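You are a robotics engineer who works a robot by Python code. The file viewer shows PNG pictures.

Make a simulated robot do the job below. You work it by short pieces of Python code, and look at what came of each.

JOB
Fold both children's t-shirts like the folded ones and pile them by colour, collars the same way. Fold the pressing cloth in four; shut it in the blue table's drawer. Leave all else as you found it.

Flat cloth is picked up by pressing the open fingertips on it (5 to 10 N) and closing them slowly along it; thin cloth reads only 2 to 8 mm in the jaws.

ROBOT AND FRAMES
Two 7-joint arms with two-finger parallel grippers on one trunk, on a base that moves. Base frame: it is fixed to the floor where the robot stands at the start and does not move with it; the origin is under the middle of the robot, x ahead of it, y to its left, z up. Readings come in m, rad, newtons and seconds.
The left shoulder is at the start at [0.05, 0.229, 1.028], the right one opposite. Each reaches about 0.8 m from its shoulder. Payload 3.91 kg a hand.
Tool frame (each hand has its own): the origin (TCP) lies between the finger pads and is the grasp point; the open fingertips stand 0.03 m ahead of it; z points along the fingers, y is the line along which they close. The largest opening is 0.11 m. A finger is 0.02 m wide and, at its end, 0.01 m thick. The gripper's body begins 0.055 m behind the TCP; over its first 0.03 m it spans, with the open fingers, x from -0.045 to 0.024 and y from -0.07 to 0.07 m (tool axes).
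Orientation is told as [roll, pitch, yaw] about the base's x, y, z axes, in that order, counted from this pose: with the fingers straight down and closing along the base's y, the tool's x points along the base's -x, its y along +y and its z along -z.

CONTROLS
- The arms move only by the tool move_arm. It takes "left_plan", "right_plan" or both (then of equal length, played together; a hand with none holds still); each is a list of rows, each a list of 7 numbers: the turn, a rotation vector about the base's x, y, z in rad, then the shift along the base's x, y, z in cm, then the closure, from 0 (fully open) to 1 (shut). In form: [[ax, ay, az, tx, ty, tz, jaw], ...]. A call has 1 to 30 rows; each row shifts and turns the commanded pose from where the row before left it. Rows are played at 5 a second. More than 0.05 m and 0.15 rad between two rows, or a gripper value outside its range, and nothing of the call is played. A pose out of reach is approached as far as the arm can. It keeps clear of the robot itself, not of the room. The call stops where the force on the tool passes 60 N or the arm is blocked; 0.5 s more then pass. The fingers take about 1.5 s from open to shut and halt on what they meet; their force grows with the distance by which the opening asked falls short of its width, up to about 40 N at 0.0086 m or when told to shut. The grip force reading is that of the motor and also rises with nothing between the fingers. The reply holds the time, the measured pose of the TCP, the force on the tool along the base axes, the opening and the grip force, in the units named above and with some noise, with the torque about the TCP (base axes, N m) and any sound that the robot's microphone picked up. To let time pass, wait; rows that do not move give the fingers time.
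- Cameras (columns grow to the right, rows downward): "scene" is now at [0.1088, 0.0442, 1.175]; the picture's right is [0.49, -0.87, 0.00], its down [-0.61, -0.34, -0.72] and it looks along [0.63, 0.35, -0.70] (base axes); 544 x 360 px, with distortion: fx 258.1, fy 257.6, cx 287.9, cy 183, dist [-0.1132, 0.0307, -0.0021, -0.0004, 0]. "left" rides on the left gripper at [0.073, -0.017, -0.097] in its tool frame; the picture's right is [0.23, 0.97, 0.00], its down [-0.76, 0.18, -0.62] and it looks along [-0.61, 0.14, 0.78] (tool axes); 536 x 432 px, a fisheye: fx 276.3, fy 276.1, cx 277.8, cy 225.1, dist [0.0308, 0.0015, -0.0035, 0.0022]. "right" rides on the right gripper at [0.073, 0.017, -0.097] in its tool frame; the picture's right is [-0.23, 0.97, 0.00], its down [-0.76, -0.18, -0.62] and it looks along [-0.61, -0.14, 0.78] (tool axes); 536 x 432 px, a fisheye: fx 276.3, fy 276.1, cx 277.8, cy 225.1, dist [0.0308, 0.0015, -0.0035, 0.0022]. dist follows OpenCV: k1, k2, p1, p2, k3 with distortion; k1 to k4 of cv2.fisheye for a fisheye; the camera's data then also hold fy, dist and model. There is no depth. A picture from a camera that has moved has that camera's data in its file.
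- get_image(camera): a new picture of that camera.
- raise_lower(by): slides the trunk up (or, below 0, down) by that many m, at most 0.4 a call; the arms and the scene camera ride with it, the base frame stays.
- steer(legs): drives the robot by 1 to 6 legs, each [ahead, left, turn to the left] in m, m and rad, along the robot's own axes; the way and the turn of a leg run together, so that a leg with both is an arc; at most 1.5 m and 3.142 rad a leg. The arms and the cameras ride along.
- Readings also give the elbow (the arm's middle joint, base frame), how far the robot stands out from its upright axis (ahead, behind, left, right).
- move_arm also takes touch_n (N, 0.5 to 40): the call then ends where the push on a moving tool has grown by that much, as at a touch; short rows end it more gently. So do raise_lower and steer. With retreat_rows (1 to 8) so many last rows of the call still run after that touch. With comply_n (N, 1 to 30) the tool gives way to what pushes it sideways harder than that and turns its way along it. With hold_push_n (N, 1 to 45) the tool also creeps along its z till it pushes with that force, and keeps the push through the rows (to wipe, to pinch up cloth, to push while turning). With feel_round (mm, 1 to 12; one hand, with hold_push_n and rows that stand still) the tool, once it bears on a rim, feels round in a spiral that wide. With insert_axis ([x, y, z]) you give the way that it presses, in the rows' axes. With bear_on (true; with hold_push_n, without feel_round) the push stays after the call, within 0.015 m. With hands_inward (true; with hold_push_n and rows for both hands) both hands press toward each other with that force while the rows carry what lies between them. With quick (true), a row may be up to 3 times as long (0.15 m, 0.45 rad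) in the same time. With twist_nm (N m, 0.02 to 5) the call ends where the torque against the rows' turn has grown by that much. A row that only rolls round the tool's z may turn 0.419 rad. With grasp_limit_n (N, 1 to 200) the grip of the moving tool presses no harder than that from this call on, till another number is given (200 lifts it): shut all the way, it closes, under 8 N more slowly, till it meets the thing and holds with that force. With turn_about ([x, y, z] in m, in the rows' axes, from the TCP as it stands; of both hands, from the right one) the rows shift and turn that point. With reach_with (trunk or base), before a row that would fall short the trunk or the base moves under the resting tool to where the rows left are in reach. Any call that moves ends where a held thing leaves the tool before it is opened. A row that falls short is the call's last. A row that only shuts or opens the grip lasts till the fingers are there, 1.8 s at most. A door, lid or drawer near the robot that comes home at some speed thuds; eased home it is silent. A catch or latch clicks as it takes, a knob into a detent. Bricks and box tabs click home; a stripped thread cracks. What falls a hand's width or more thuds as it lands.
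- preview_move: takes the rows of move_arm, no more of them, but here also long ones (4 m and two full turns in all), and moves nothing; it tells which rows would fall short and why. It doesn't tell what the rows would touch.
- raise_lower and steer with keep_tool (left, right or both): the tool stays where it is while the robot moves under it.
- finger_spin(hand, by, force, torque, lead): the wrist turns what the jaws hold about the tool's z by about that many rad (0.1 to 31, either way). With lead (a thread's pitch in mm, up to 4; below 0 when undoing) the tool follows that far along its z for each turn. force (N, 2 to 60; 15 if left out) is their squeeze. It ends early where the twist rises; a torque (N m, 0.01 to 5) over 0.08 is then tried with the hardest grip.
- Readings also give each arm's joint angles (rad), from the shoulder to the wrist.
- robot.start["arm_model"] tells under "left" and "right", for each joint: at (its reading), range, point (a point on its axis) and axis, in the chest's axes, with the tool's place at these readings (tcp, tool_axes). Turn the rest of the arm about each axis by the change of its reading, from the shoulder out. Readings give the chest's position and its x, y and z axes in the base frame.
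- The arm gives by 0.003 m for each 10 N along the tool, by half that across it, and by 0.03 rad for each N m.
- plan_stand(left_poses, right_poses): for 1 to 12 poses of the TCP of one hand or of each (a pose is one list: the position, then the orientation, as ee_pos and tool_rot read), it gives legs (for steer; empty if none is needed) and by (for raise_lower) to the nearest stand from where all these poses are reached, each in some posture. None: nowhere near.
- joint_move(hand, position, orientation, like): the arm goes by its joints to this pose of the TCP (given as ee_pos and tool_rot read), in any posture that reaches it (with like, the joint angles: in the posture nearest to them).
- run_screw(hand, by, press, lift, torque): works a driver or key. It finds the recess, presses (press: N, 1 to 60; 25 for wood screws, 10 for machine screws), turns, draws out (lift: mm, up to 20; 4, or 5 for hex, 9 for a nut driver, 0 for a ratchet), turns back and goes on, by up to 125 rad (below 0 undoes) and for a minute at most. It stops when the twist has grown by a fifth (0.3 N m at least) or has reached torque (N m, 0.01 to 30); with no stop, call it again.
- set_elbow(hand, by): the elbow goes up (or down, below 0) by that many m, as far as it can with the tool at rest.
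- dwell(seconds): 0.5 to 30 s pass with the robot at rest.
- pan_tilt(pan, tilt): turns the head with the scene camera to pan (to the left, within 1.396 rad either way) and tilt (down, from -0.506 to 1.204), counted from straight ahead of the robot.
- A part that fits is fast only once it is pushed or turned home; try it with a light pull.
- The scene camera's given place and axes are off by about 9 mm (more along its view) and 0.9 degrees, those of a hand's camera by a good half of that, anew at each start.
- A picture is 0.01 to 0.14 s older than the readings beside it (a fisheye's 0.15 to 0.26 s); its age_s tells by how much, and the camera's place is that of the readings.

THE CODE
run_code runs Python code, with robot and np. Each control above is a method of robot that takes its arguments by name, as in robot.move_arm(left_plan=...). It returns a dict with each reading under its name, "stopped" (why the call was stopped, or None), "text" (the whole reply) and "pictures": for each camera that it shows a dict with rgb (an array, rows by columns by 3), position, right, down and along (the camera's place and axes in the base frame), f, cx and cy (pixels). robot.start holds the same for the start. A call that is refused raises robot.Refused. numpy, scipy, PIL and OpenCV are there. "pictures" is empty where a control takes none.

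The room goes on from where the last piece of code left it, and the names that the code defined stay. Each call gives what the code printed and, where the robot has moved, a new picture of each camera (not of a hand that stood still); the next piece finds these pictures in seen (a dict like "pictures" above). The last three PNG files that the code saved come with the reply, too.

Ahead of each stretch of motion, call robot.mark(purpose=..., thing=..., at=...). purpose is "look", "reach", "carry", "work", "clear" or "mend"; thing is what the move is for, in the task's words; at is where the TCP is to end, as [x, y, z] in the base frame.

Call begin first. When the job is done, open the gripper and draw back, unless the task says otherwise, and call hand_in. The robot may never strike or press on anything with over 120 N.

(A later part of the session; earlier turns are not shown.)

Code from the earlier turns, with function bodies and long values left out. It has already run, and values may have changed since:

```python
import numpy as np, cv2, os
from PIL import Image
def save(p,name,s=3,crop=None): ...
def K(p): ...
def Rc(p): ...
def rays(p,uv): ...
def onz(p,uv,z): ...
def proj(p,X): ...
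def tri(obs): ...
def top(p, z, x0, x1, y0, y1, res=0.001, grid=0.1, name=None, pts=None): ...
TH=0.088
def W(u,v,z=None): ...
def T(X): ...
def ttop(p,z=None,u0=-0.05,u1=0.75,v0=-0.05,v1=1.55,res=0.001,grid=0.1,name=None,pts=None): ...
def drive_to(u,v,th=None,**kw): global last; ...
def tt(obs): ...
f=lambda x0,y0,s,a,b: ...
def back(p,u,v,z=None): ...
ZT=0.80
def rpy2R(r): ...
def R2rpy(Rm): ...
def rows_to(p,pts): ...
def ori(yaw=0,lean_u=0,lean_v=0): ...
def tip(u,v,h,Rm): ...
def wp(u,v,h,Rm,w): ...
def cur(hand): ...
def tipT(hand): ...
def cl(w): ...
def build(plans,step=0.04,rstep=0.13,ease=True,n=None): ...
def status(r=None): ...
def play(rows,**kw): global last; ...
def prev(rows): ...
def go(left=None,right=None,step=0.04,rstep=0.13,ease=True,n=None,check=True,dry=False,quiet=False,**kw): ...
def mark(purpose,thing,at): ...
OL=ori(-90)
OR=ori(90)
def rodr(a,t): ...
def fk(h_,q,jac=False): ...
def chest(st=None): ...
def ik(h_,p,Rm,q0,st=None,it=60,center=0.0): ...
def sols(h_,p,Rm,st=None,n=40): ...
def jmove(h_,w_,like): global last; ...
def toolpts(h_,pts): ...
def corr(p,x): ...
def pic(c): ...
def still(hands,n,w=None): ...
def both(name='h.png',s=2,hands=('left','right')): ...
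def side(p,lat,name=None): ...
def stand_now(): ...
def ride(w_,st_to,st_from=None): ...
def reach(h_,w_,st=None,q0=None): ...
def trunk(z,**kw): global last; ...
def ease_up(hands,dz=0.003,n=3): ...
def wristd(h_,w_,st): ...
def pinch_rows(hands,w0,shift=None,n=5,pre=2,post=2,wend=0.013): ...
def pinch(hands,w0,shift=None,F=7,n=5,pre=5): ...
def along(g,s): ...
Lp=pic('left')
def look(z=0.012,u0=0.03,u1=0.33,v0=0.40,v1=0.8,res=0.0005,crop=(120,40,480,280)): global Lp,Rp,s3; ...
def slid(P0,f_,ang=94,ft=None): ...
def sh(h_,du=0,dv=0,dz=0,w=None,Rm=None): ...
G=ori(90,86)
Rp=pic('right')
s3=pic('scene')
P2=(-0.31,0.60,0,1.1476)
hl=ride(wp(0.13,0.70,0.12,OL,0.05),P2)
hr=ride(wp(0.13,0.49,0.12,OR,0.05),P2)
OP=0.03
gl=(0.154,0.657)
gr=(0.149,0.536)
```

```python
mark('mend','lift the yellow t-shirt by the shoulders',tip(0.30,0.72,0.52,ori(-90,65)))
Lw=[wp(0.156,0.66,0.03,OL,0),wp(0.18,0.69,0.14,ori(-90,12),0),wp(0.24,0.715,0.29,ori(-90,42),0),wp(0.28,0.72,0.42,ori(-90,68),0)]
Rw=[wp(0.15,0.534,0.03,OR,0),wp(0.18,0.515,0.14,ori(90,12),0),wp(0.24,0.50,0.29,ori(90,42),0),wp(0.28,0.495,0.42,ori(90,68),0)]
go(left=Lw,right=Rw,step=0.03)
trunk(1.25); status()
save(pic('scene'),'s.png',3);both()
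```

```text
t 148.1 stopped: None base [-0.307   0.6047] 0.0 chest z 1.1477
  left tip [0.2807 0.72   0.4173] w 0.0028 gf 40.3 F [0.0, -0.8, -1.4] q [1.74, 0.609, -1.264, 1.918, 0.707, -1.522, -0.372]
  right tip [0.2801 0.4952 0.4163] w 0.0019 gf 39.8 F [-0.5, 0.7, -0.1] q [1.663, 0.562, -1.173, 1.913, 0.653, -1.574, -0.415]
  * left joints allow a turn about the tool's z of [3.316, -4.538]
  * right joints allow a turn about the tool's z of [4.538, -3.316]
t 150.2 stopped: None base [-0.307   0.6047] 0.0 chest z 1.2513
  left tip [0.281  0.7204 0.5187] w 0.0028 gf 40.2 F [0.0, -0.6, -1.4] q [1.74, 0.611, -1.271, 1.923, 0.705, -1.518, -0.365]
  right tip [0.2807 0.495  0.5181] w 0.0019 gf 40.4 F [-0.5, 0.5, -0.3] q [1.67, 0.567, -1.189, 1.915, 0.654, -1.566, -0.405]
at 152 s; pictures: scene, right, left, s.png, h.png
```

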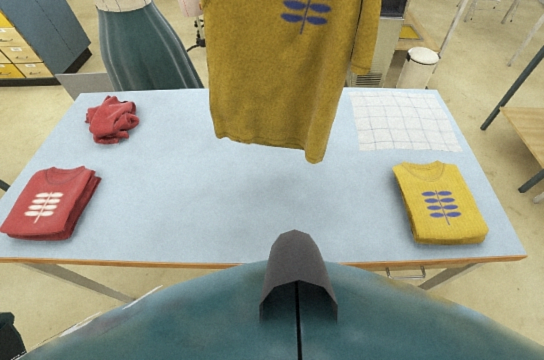

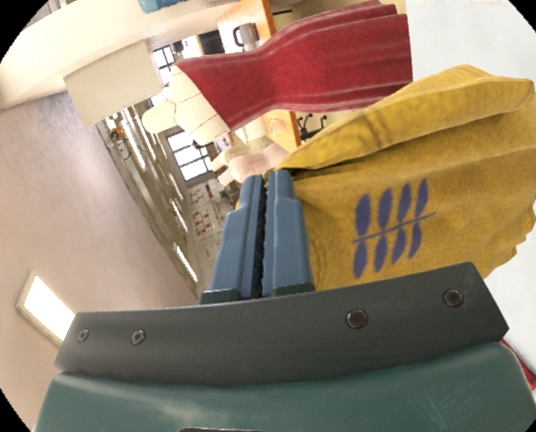

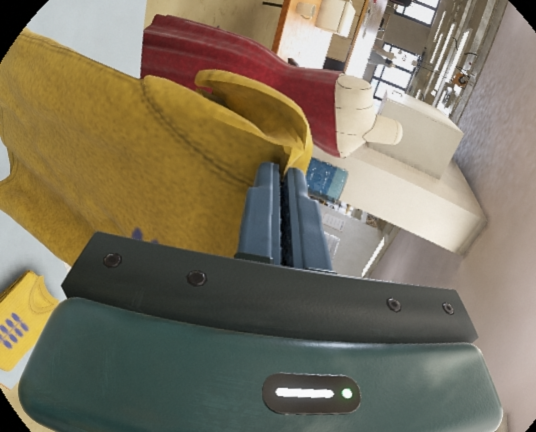

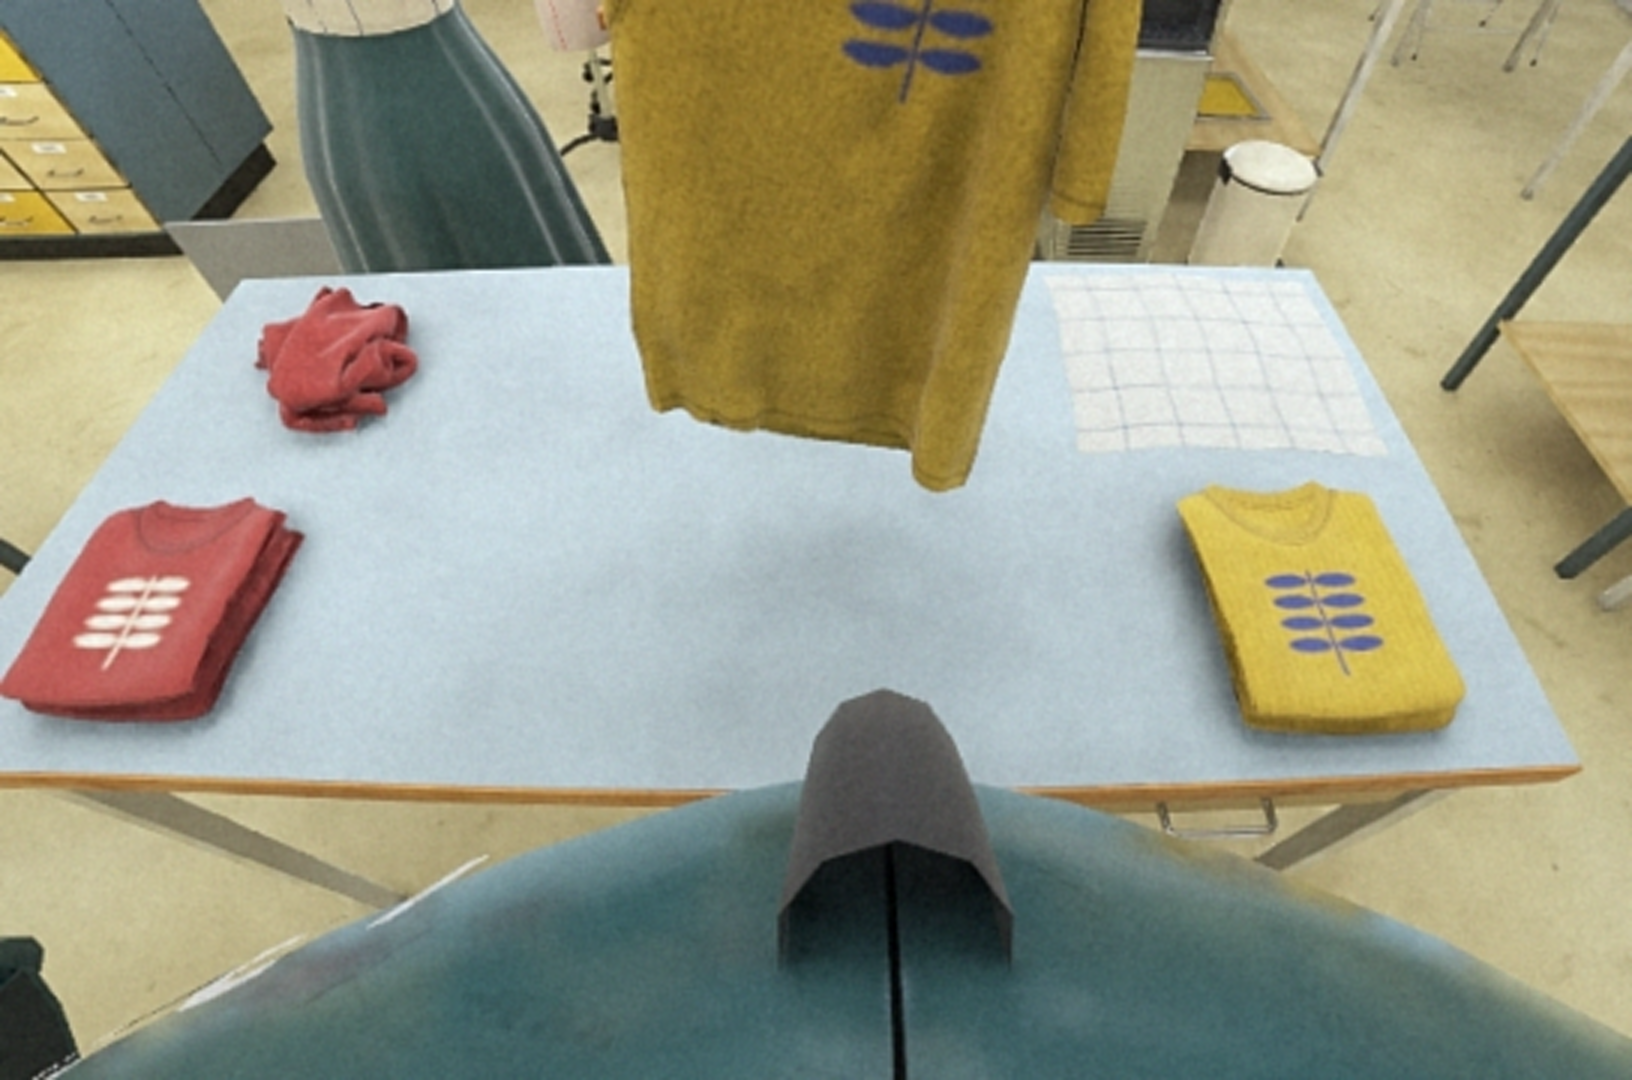

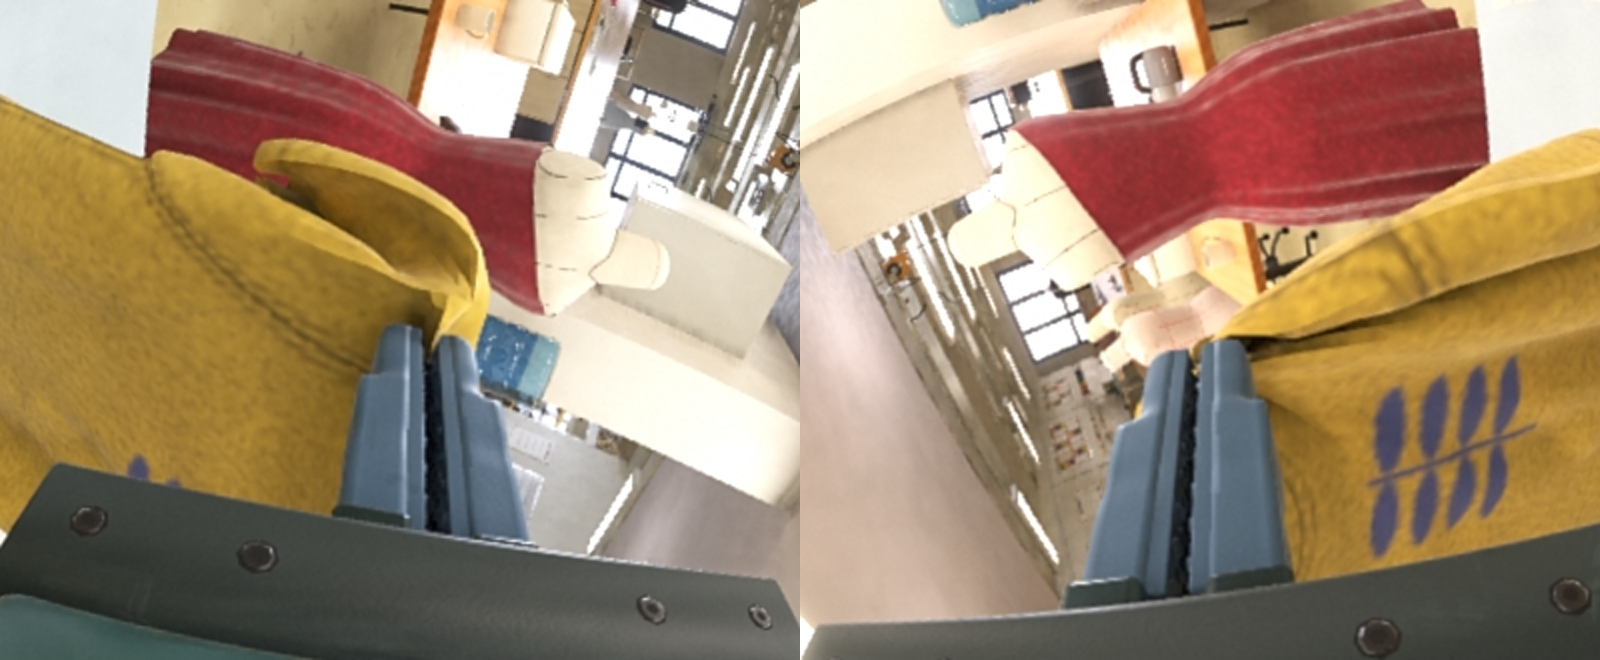

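```python
mark('mend','lay the yellow t-shirt out on its front',tip(0.05,0.93,0.015,OL))
drive_to(-0.25,0.80,TH); status()
vl,vr=0.925,0.69
path=[(0.43,0.545,75),(0.55,0.53,78),(0.545,0.46,72),(0.43,0.35,55),(0.29,0.23,35),(0.15,0.115,15),(0.07,0.045,3),(0.035,0.018,0)]
Lw=[wp(u_+0.012,vl,h_,ori(-90,a),0) for u_,h_,a in path];Rw=[wp(u_,vr,h_,ori(90,a),0) for u_,h_,a in path]
go(left=Lw,right=Rw,dry=True)
go(left=Lw[:2],right=Rw[:2],step=0.03,quiet=True)
robot.dwell(seconds=0.7)
go(left=Lw[2:],right=Rw[2:],step=0.04)
s3=pic('scene');save(s3,'s.png',3);ttop(s3,ZT+0.005,-0.1,0.7,0.35,1.2,res=0.0008,grid=0.05,name='t.png');both()
```

```text
[0.05704097667750406, 0.19527527035772355, 0.0] None [-0.2458  0.8013  0.    ] 0.091
t 154.1 stopped: None base [-0.2458  0.8013] 0.2 chest z 1.2514
  left tip [0.3362 0.9236 0.5198] w 0.0028 gf 40.3 F [-0.2, -0.7, -1.5] q [1.742, 0.611, -1.269, 1.922, 0.707, -1.518, -0.367]
  right tip [0.3381 0.6983 0.5191] w 0.0019 gf 39.8 F [-0.4, 0.3, -0.1] q [1.672, 0.565, -1.187, 1.913, 0.656, -1.566, -0.407]
26 every row is in reach
t 163.5 stopped: None base [-0.2458  0.8017] 0.2 chest z 1.2519
  left tip [0.0471 0.9255 0.0178] w 0.0023 gf 39.8 F [0.4, -1.1, 0.3] q [0.93, 0.689, -1.653, 2.075, 0.887, -1.403, -0.115]
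  right tip [0.0366 0.6893 0.0182] w 0.0019 gf 40.1 F [0.4, 0.3, 0.0] q [0.812, 0.682, -1.552, 2.107, 0.82, -1.487, -0.101]
  * left joints allow a turn about the tool's z of [3.316, -4.014]
  * right joints allow a turn about the tool's z of [4.014, -3.491]
at 164 s; pictures: scene, right, left, s.png, t.png, h.png
```

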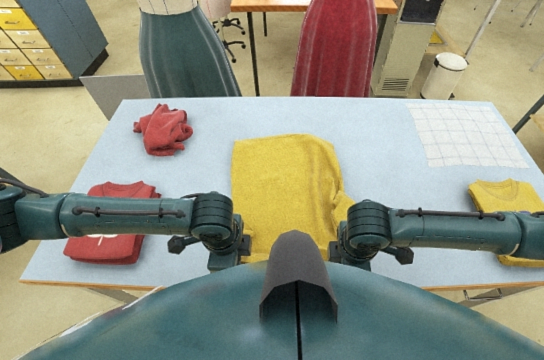

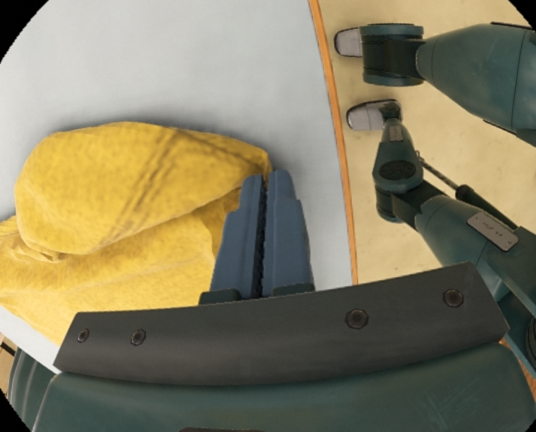

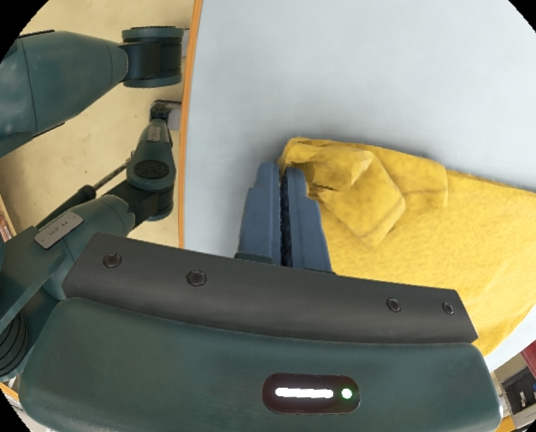

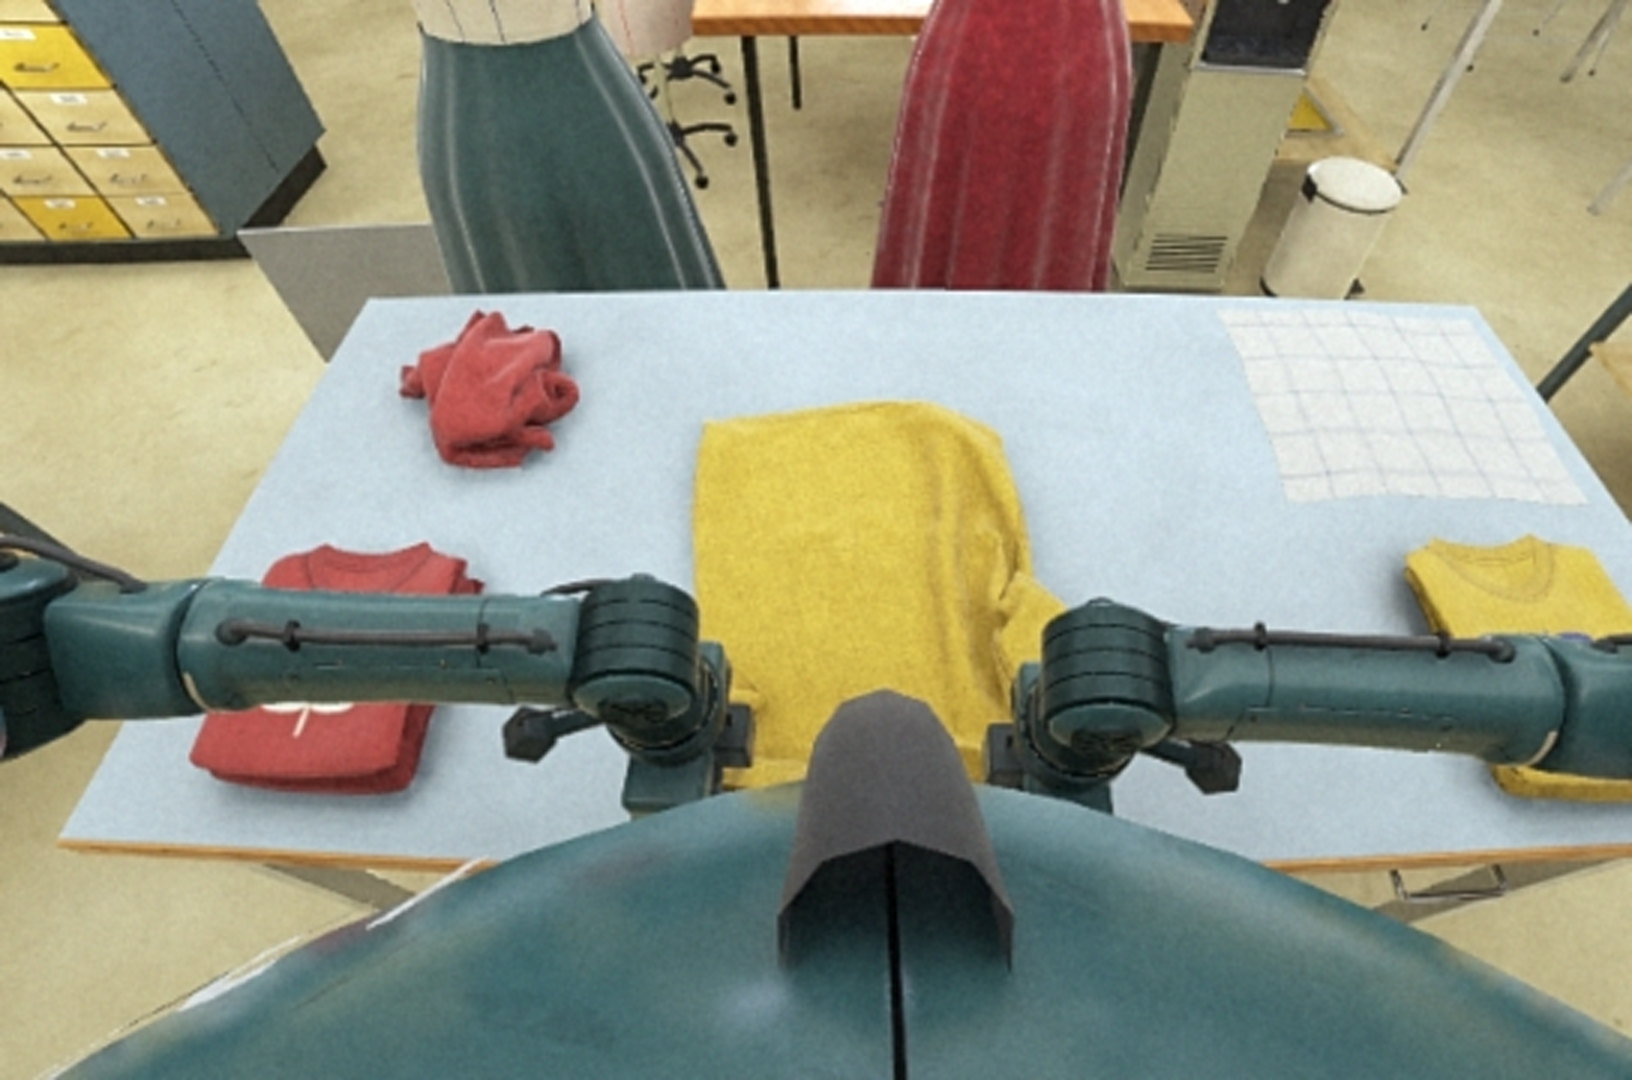

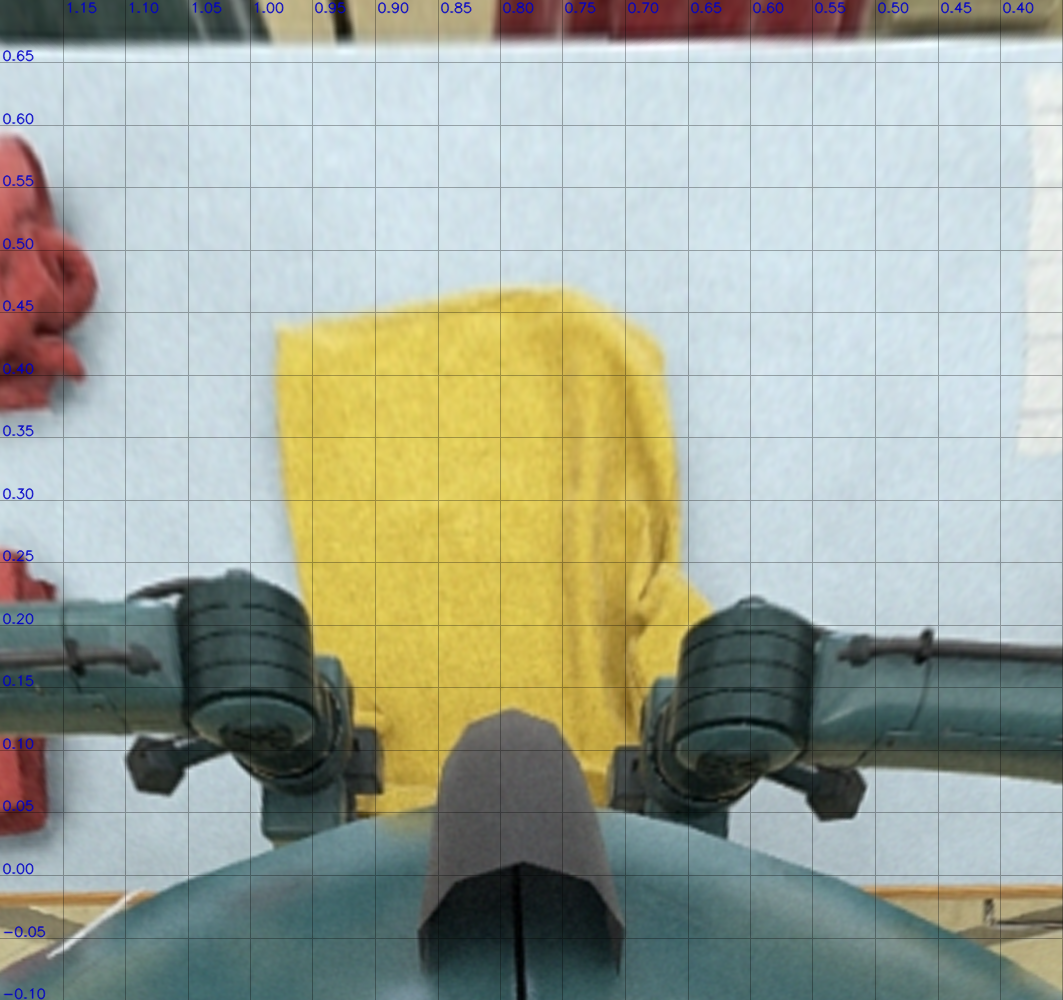

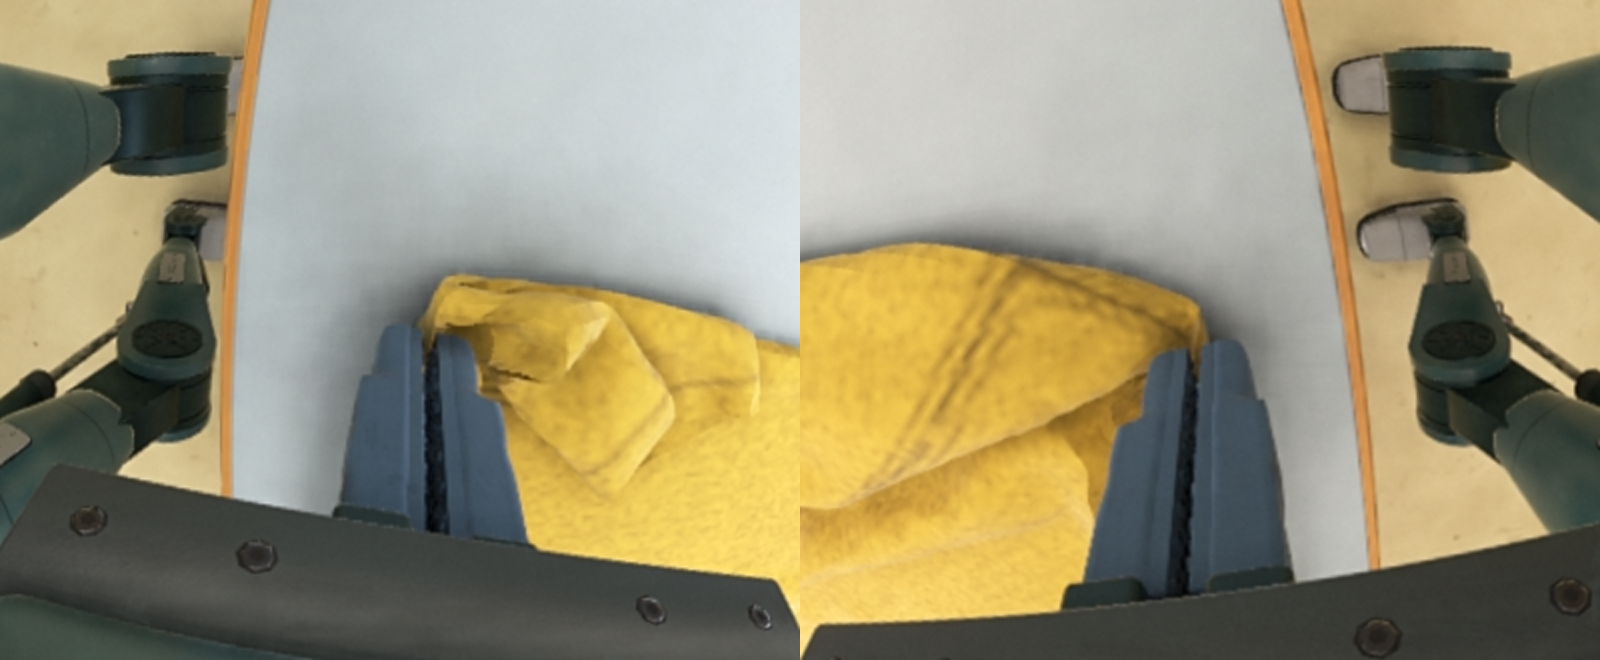

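```python
mark('clear','yellow t-shirt',tip(0.14,1.03,0.18,OL))
Lw=[wp(0.05,0.925,0.02,OL,0.05),wp(0.04,0.92,0.014,OL,0.05),wp(0.0,0.92,0.014,OL,0.04),wp(0.01,0.94,0.07,OL,0.04),wp(0.12,1.0,0.17,OL,0.04)]
Rw=[wp(0.04,0.689,0.02,OR,0.05),wp(0.035,0.692,0.014,OR,0.05),wp(-0.005,0.692,0.014,OR,0.04),wp(0.01,0.67,0.07,OR,0.04),wp(0.12,0.60,0.17,OR,0.04)]
go(left=Lw,right=Rw,step=0.03)
def look3(z=0.008,u0=-0.08,u1=0.55,v0=0.5,v1=1.1,res=0.001,grid=0.05):
    global Lp,Rp,s3
    s3=pic('scene');Lp=pic('left');Rp=pic('right')
    Image.fromarray(np.hstack([ttop(p_,ZT+z,u0,u1,v0,v1,res=res,grid=grid) for p_ in (Lp,s3,Rp)])).save('t.png')
look3();save(Lp,'l.png',3,(100,0,536,300));save(Rp,'r.png',3,(0,0,436,300))
```

```text
t 166.9 stopped: None base [-0.2458  0.8017] 0.2 chest z 1.2512
  left tip [0.1204 0.9996 0.1706] w 0.0401 gf 0.1 F [0.0, -0.7, -0.3] q [1.237, 0.927, -1.4, 2.133, 1.354, -1.59, -0.394]
  right tip [0.1195 0.6002 0.1701] w 0.0397 gf 0.1 F [0.1, -0.3, -0.2] q [1.121, 0.956, -1.269, 2.152, 1.321, -1.649, -0.417]
  * left joints allow a turn about the tool's z of [2.618, -3.491]
  * right joints allow a turn about the tool's z of [3.491, -2.618]
at 167 s; pictures: scene, right, left, t.png, l.png, r.png
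```

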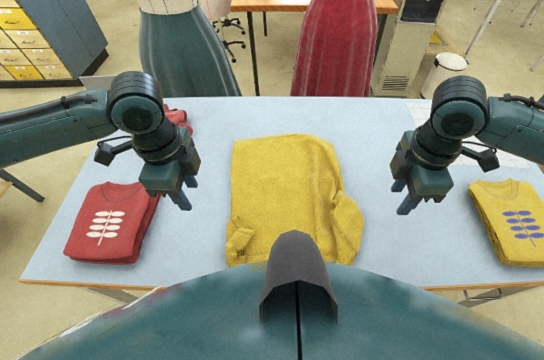

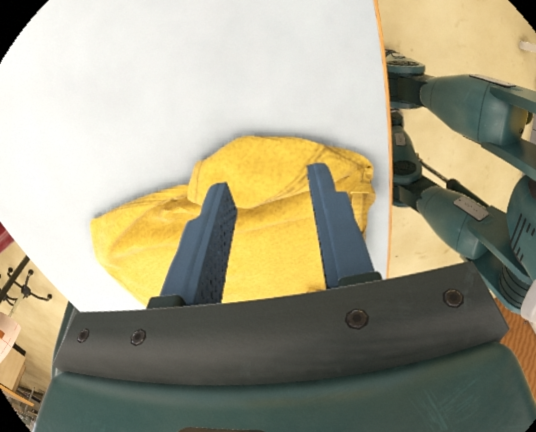

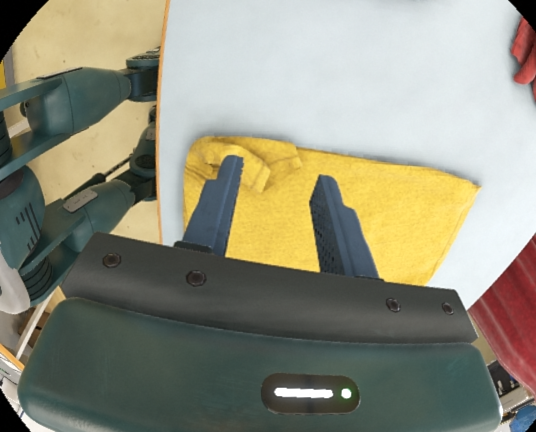

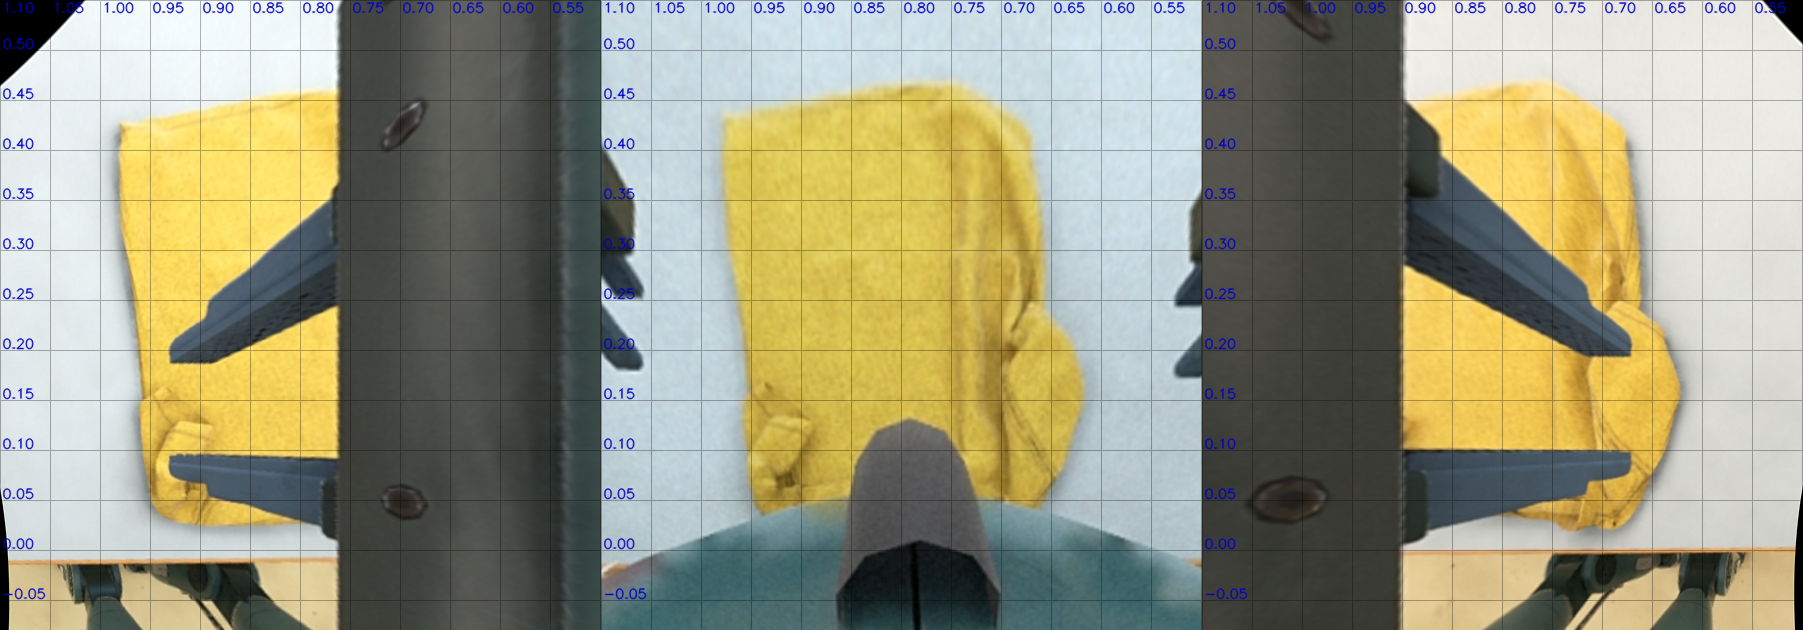

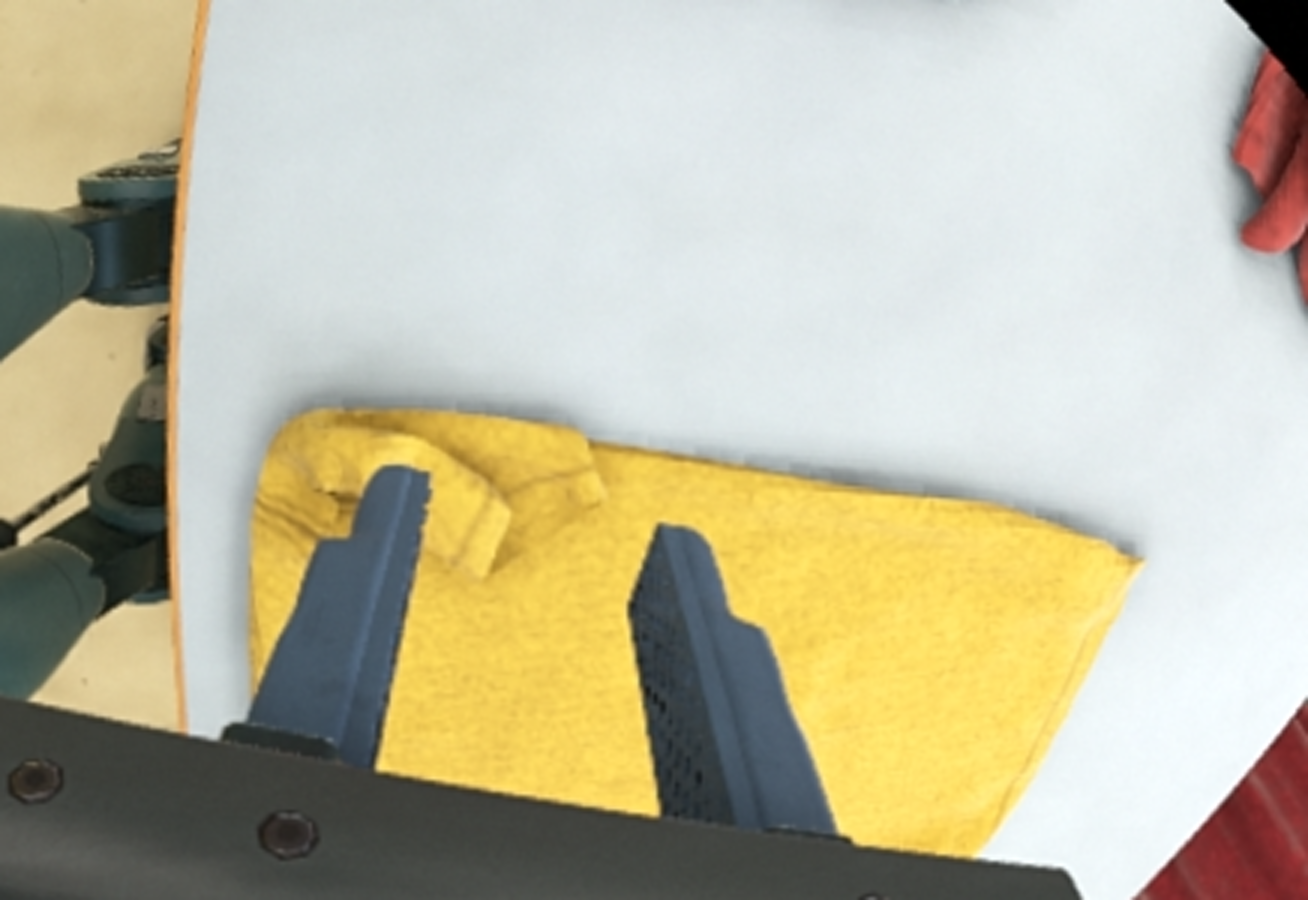

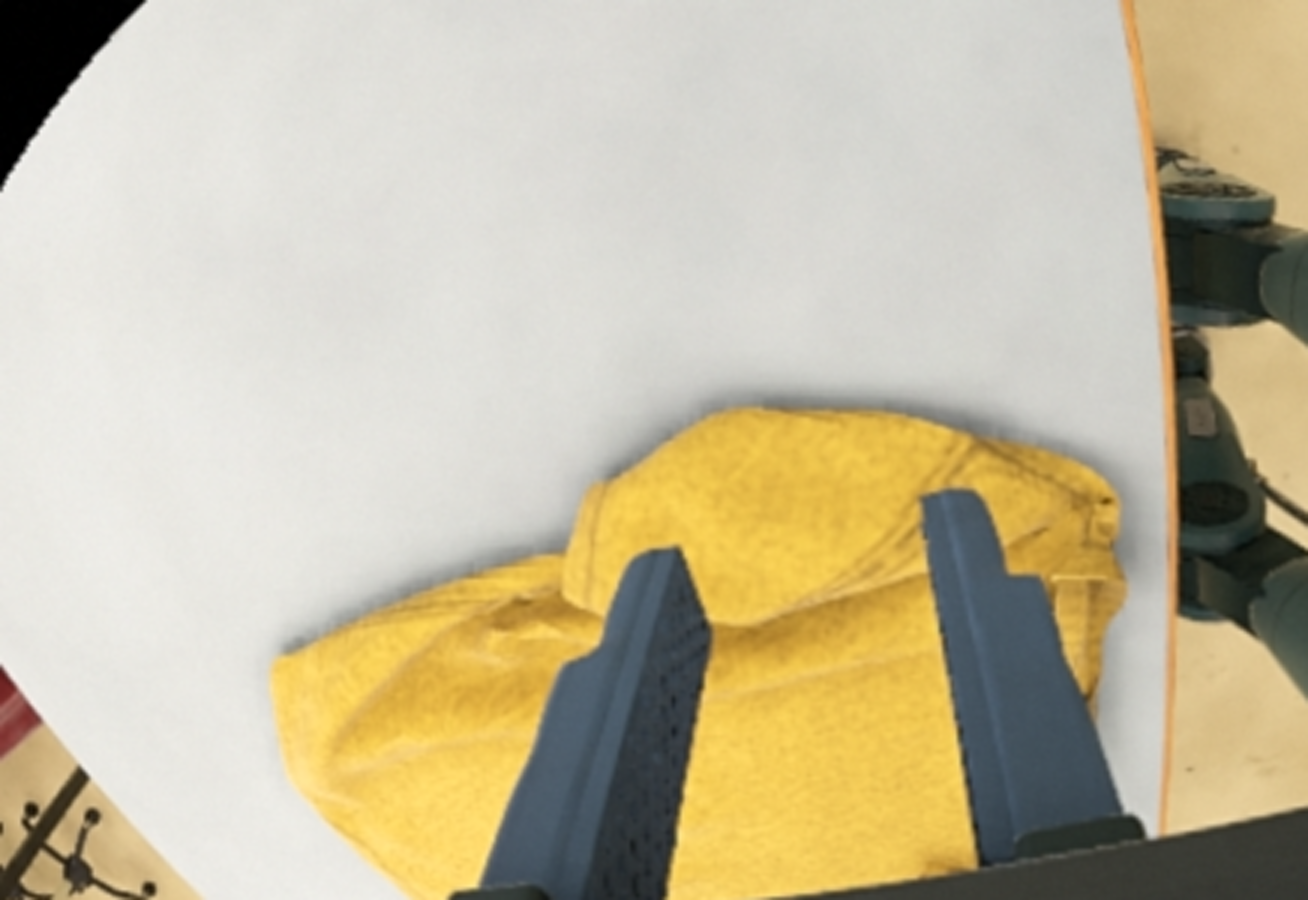

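```python
def avg(c,n=6):
    ps=[pic(c) for i in range(n)]; p=dict(ps[-1]); p['rgb']=np.mean([q['rgb'] for q in ps],0).round().astype(np.uint8); return p
def enh(im,s=6,gain=2.0):
    im=cv2.resize(im,None,fx=s,fy=s,interpolation=cv2.INTER_CUBIC).astype(np.float32)
    b=cv2.GaussianBlur(im,(0,0),4*s); return np.clip(b+(im-b)*gain,0,255).astype(np.uint8)
s3=avg('scene');Rp=avg('right')
Image.fromarray(enh(s3['rgb'][125:275,215:375],8)).save('s.png')
Image.fromarray(enh(Rp['rgb'][120:310,80:390],5)).save('r.png')
```

```text
at 167 s; pictures: s.png, r.png
```

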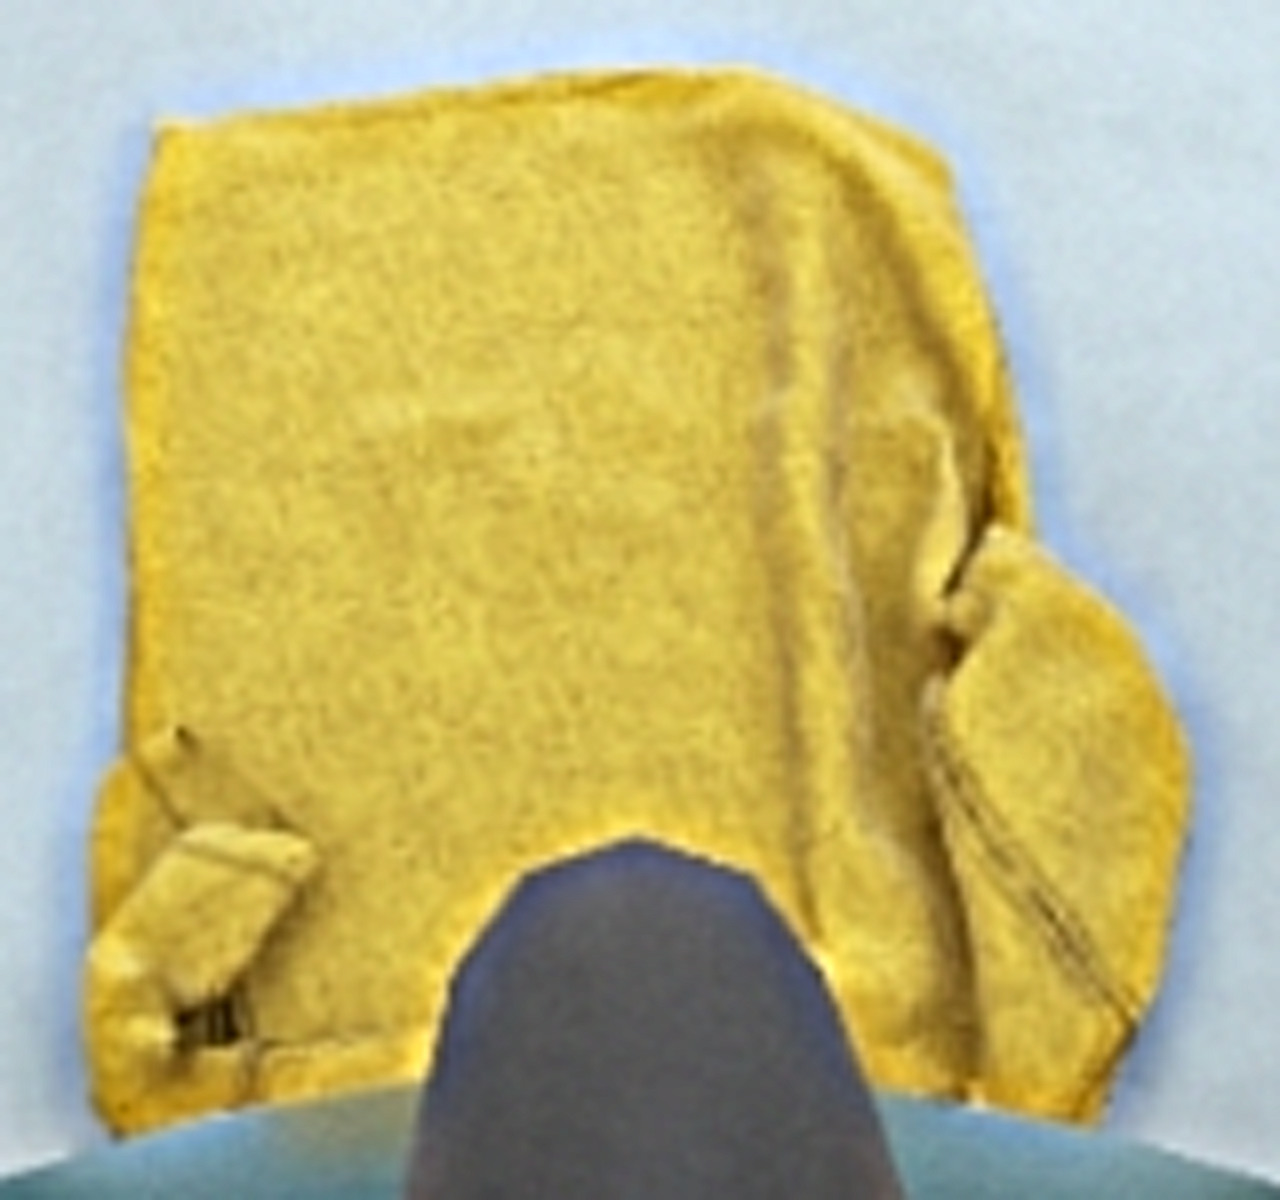

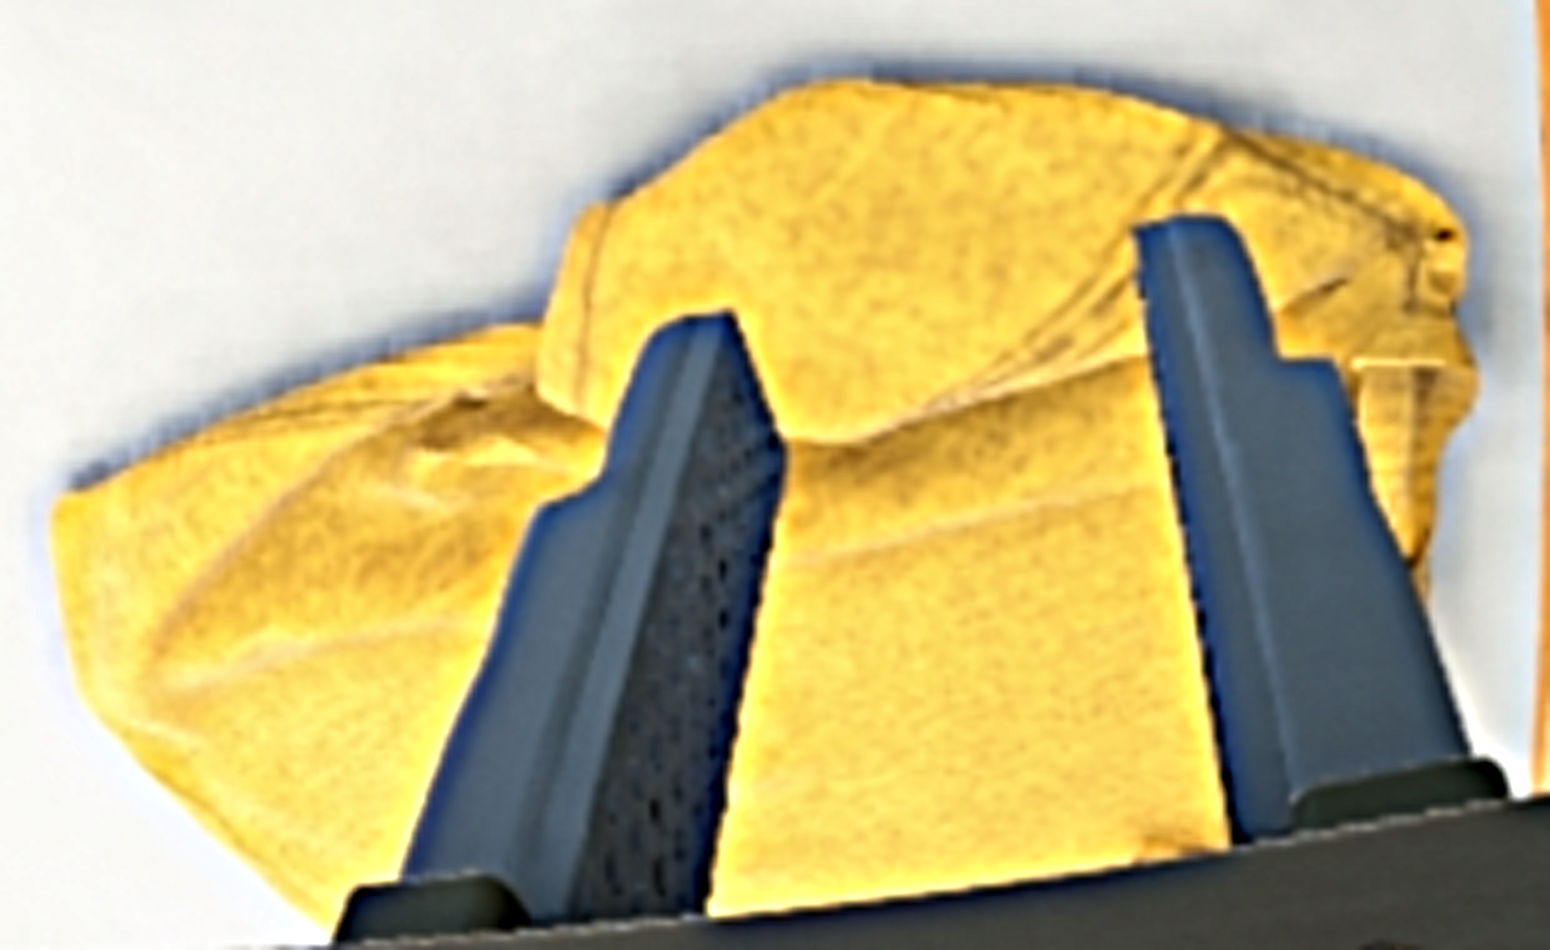

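```python
OP=0.026
gl=(0.108,0.912);gr=(0.172,0.640)
print(tt([(s3,f(215,125,8,315,858)),(Lp,f(100,0,3,487,578))]))
mark('mend','yellow t-shirt, sleeves',tip(*gl,0.01,OL))
go(left=[wp(gl[0],gl[1]+0.01,0.07,OL,OP),wp(*gl,0.022,OL,OP)],right=[wp(gr[0],gr[1]-0.005,0.07,OR,OP),wp(*gr,0.022,OR,OP)],quiet=True)
both()
```

```text
(array([0.125 , 0.8886, 0.8074]), array([0.0013, 0.0013]))
at 169 s; pictures: scene, right, left, h.png
```

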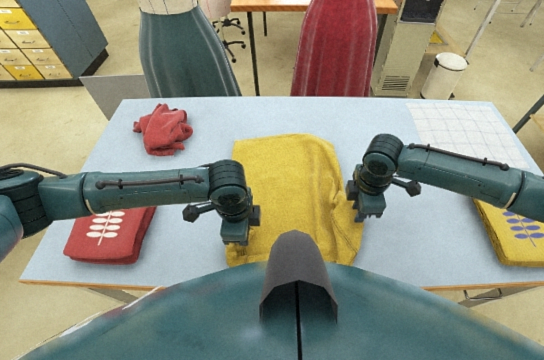

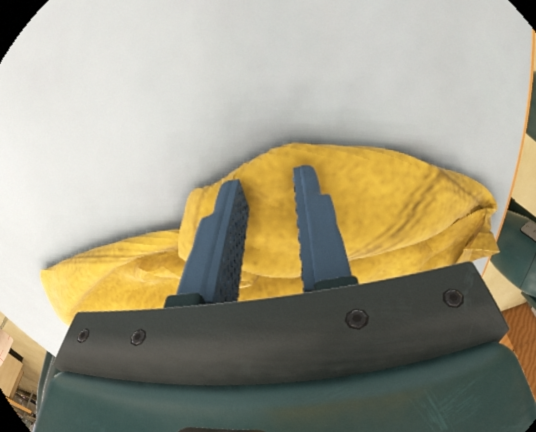

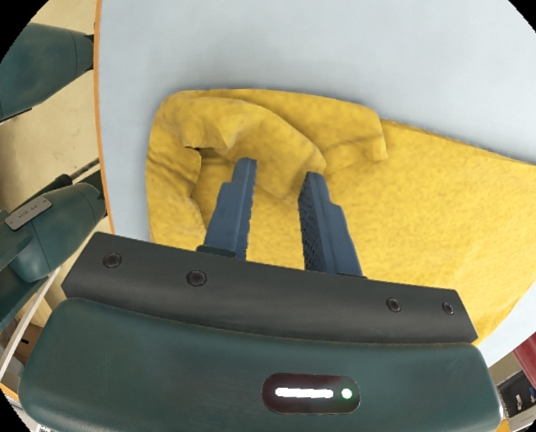

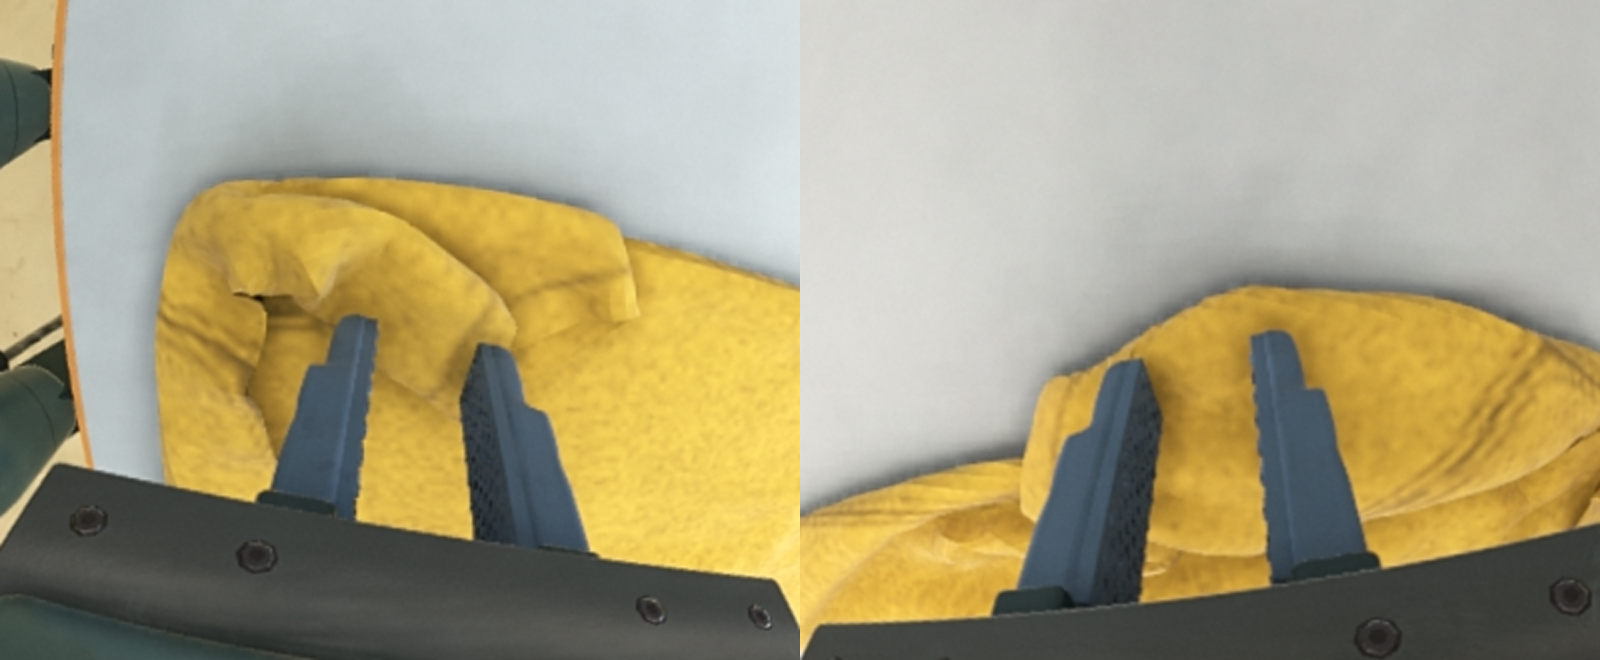

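```python
go(left=[wp(0.108,0.917,0.014,OL,OP)],right=[wp(0.174,0.636,0.014,OR,OP)],n=1,quiet=True)
pinch(['left','right'],OP,None,F=4.5,pre=5,n=4)
Lw=[wp(0.108,0.918,0.02,OL,0),wp(0.09,0.95,0.07,OL,0),wp(0.075,0.99,0.085,OL,0)]
Rw=[wp(0.172,0.635,0.02,OR,0),wp(0.14,0.61,0.06,OR,0),wp(0.10,0.575,0.07,OR,0)]
go(left=Lw,right=Rw,step=0.022)
look3(v0=0.48,v1=1.12);both()
```

```text
t 173.2 stopped: None base [-0.2458  0.8017] 0.2 chest z 1.2511
  left tip [0.1087 0.9162 0.0087] w 0.002 gf 39.9 F [0.4, -0.6, 4.9] q [0.965, 0.602, -1.592, 1.848, 0.984, -1.37, -0.267]
  right tip [0.1747 0.6362 0.004 ] w 0.0026 gf 40.3 F [0.2, -0.2, 4.6] q [0.93, 0.674, -1.443, 1.66, 1.045, -1.346, -0.552]
  * left_mean force [0.53, -0.59, 3.2]
  * right_mean force [-0.02, -0.42, 2.59]
  * left joints allow a turn about the tool's z of [2.967, -4.189]
  * right joints allow a turn about the tool's z of [4.363, -2.618]
t 175.9 stopped: None base [-0.2458  0.8017] 0.2 chest z 1.2511
  left tip [0.0747 0.9902 0.084 ] w 0.002 gf 40.0 F [0.4, -0.8, -0.3] q [1.035, 0.923, -1.518, 2.185, 1.089, -1.454, -0.297]
  right tip [0.099  0.5735 0.0682] w 0.0025 gf 40.2 F [0.3, 0.0, -0.3] q [0.918, 1.025, -1.395, 2.1, 1.086, -1.414, -0.471]
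  * left joints allow a turn about the tool's z of [2.793, -3.665]
  * right joints allow a turn about the tool's z of [4.014, -2.618]
at 177 s; pictures: scene, right, left, t.png, h.png
```

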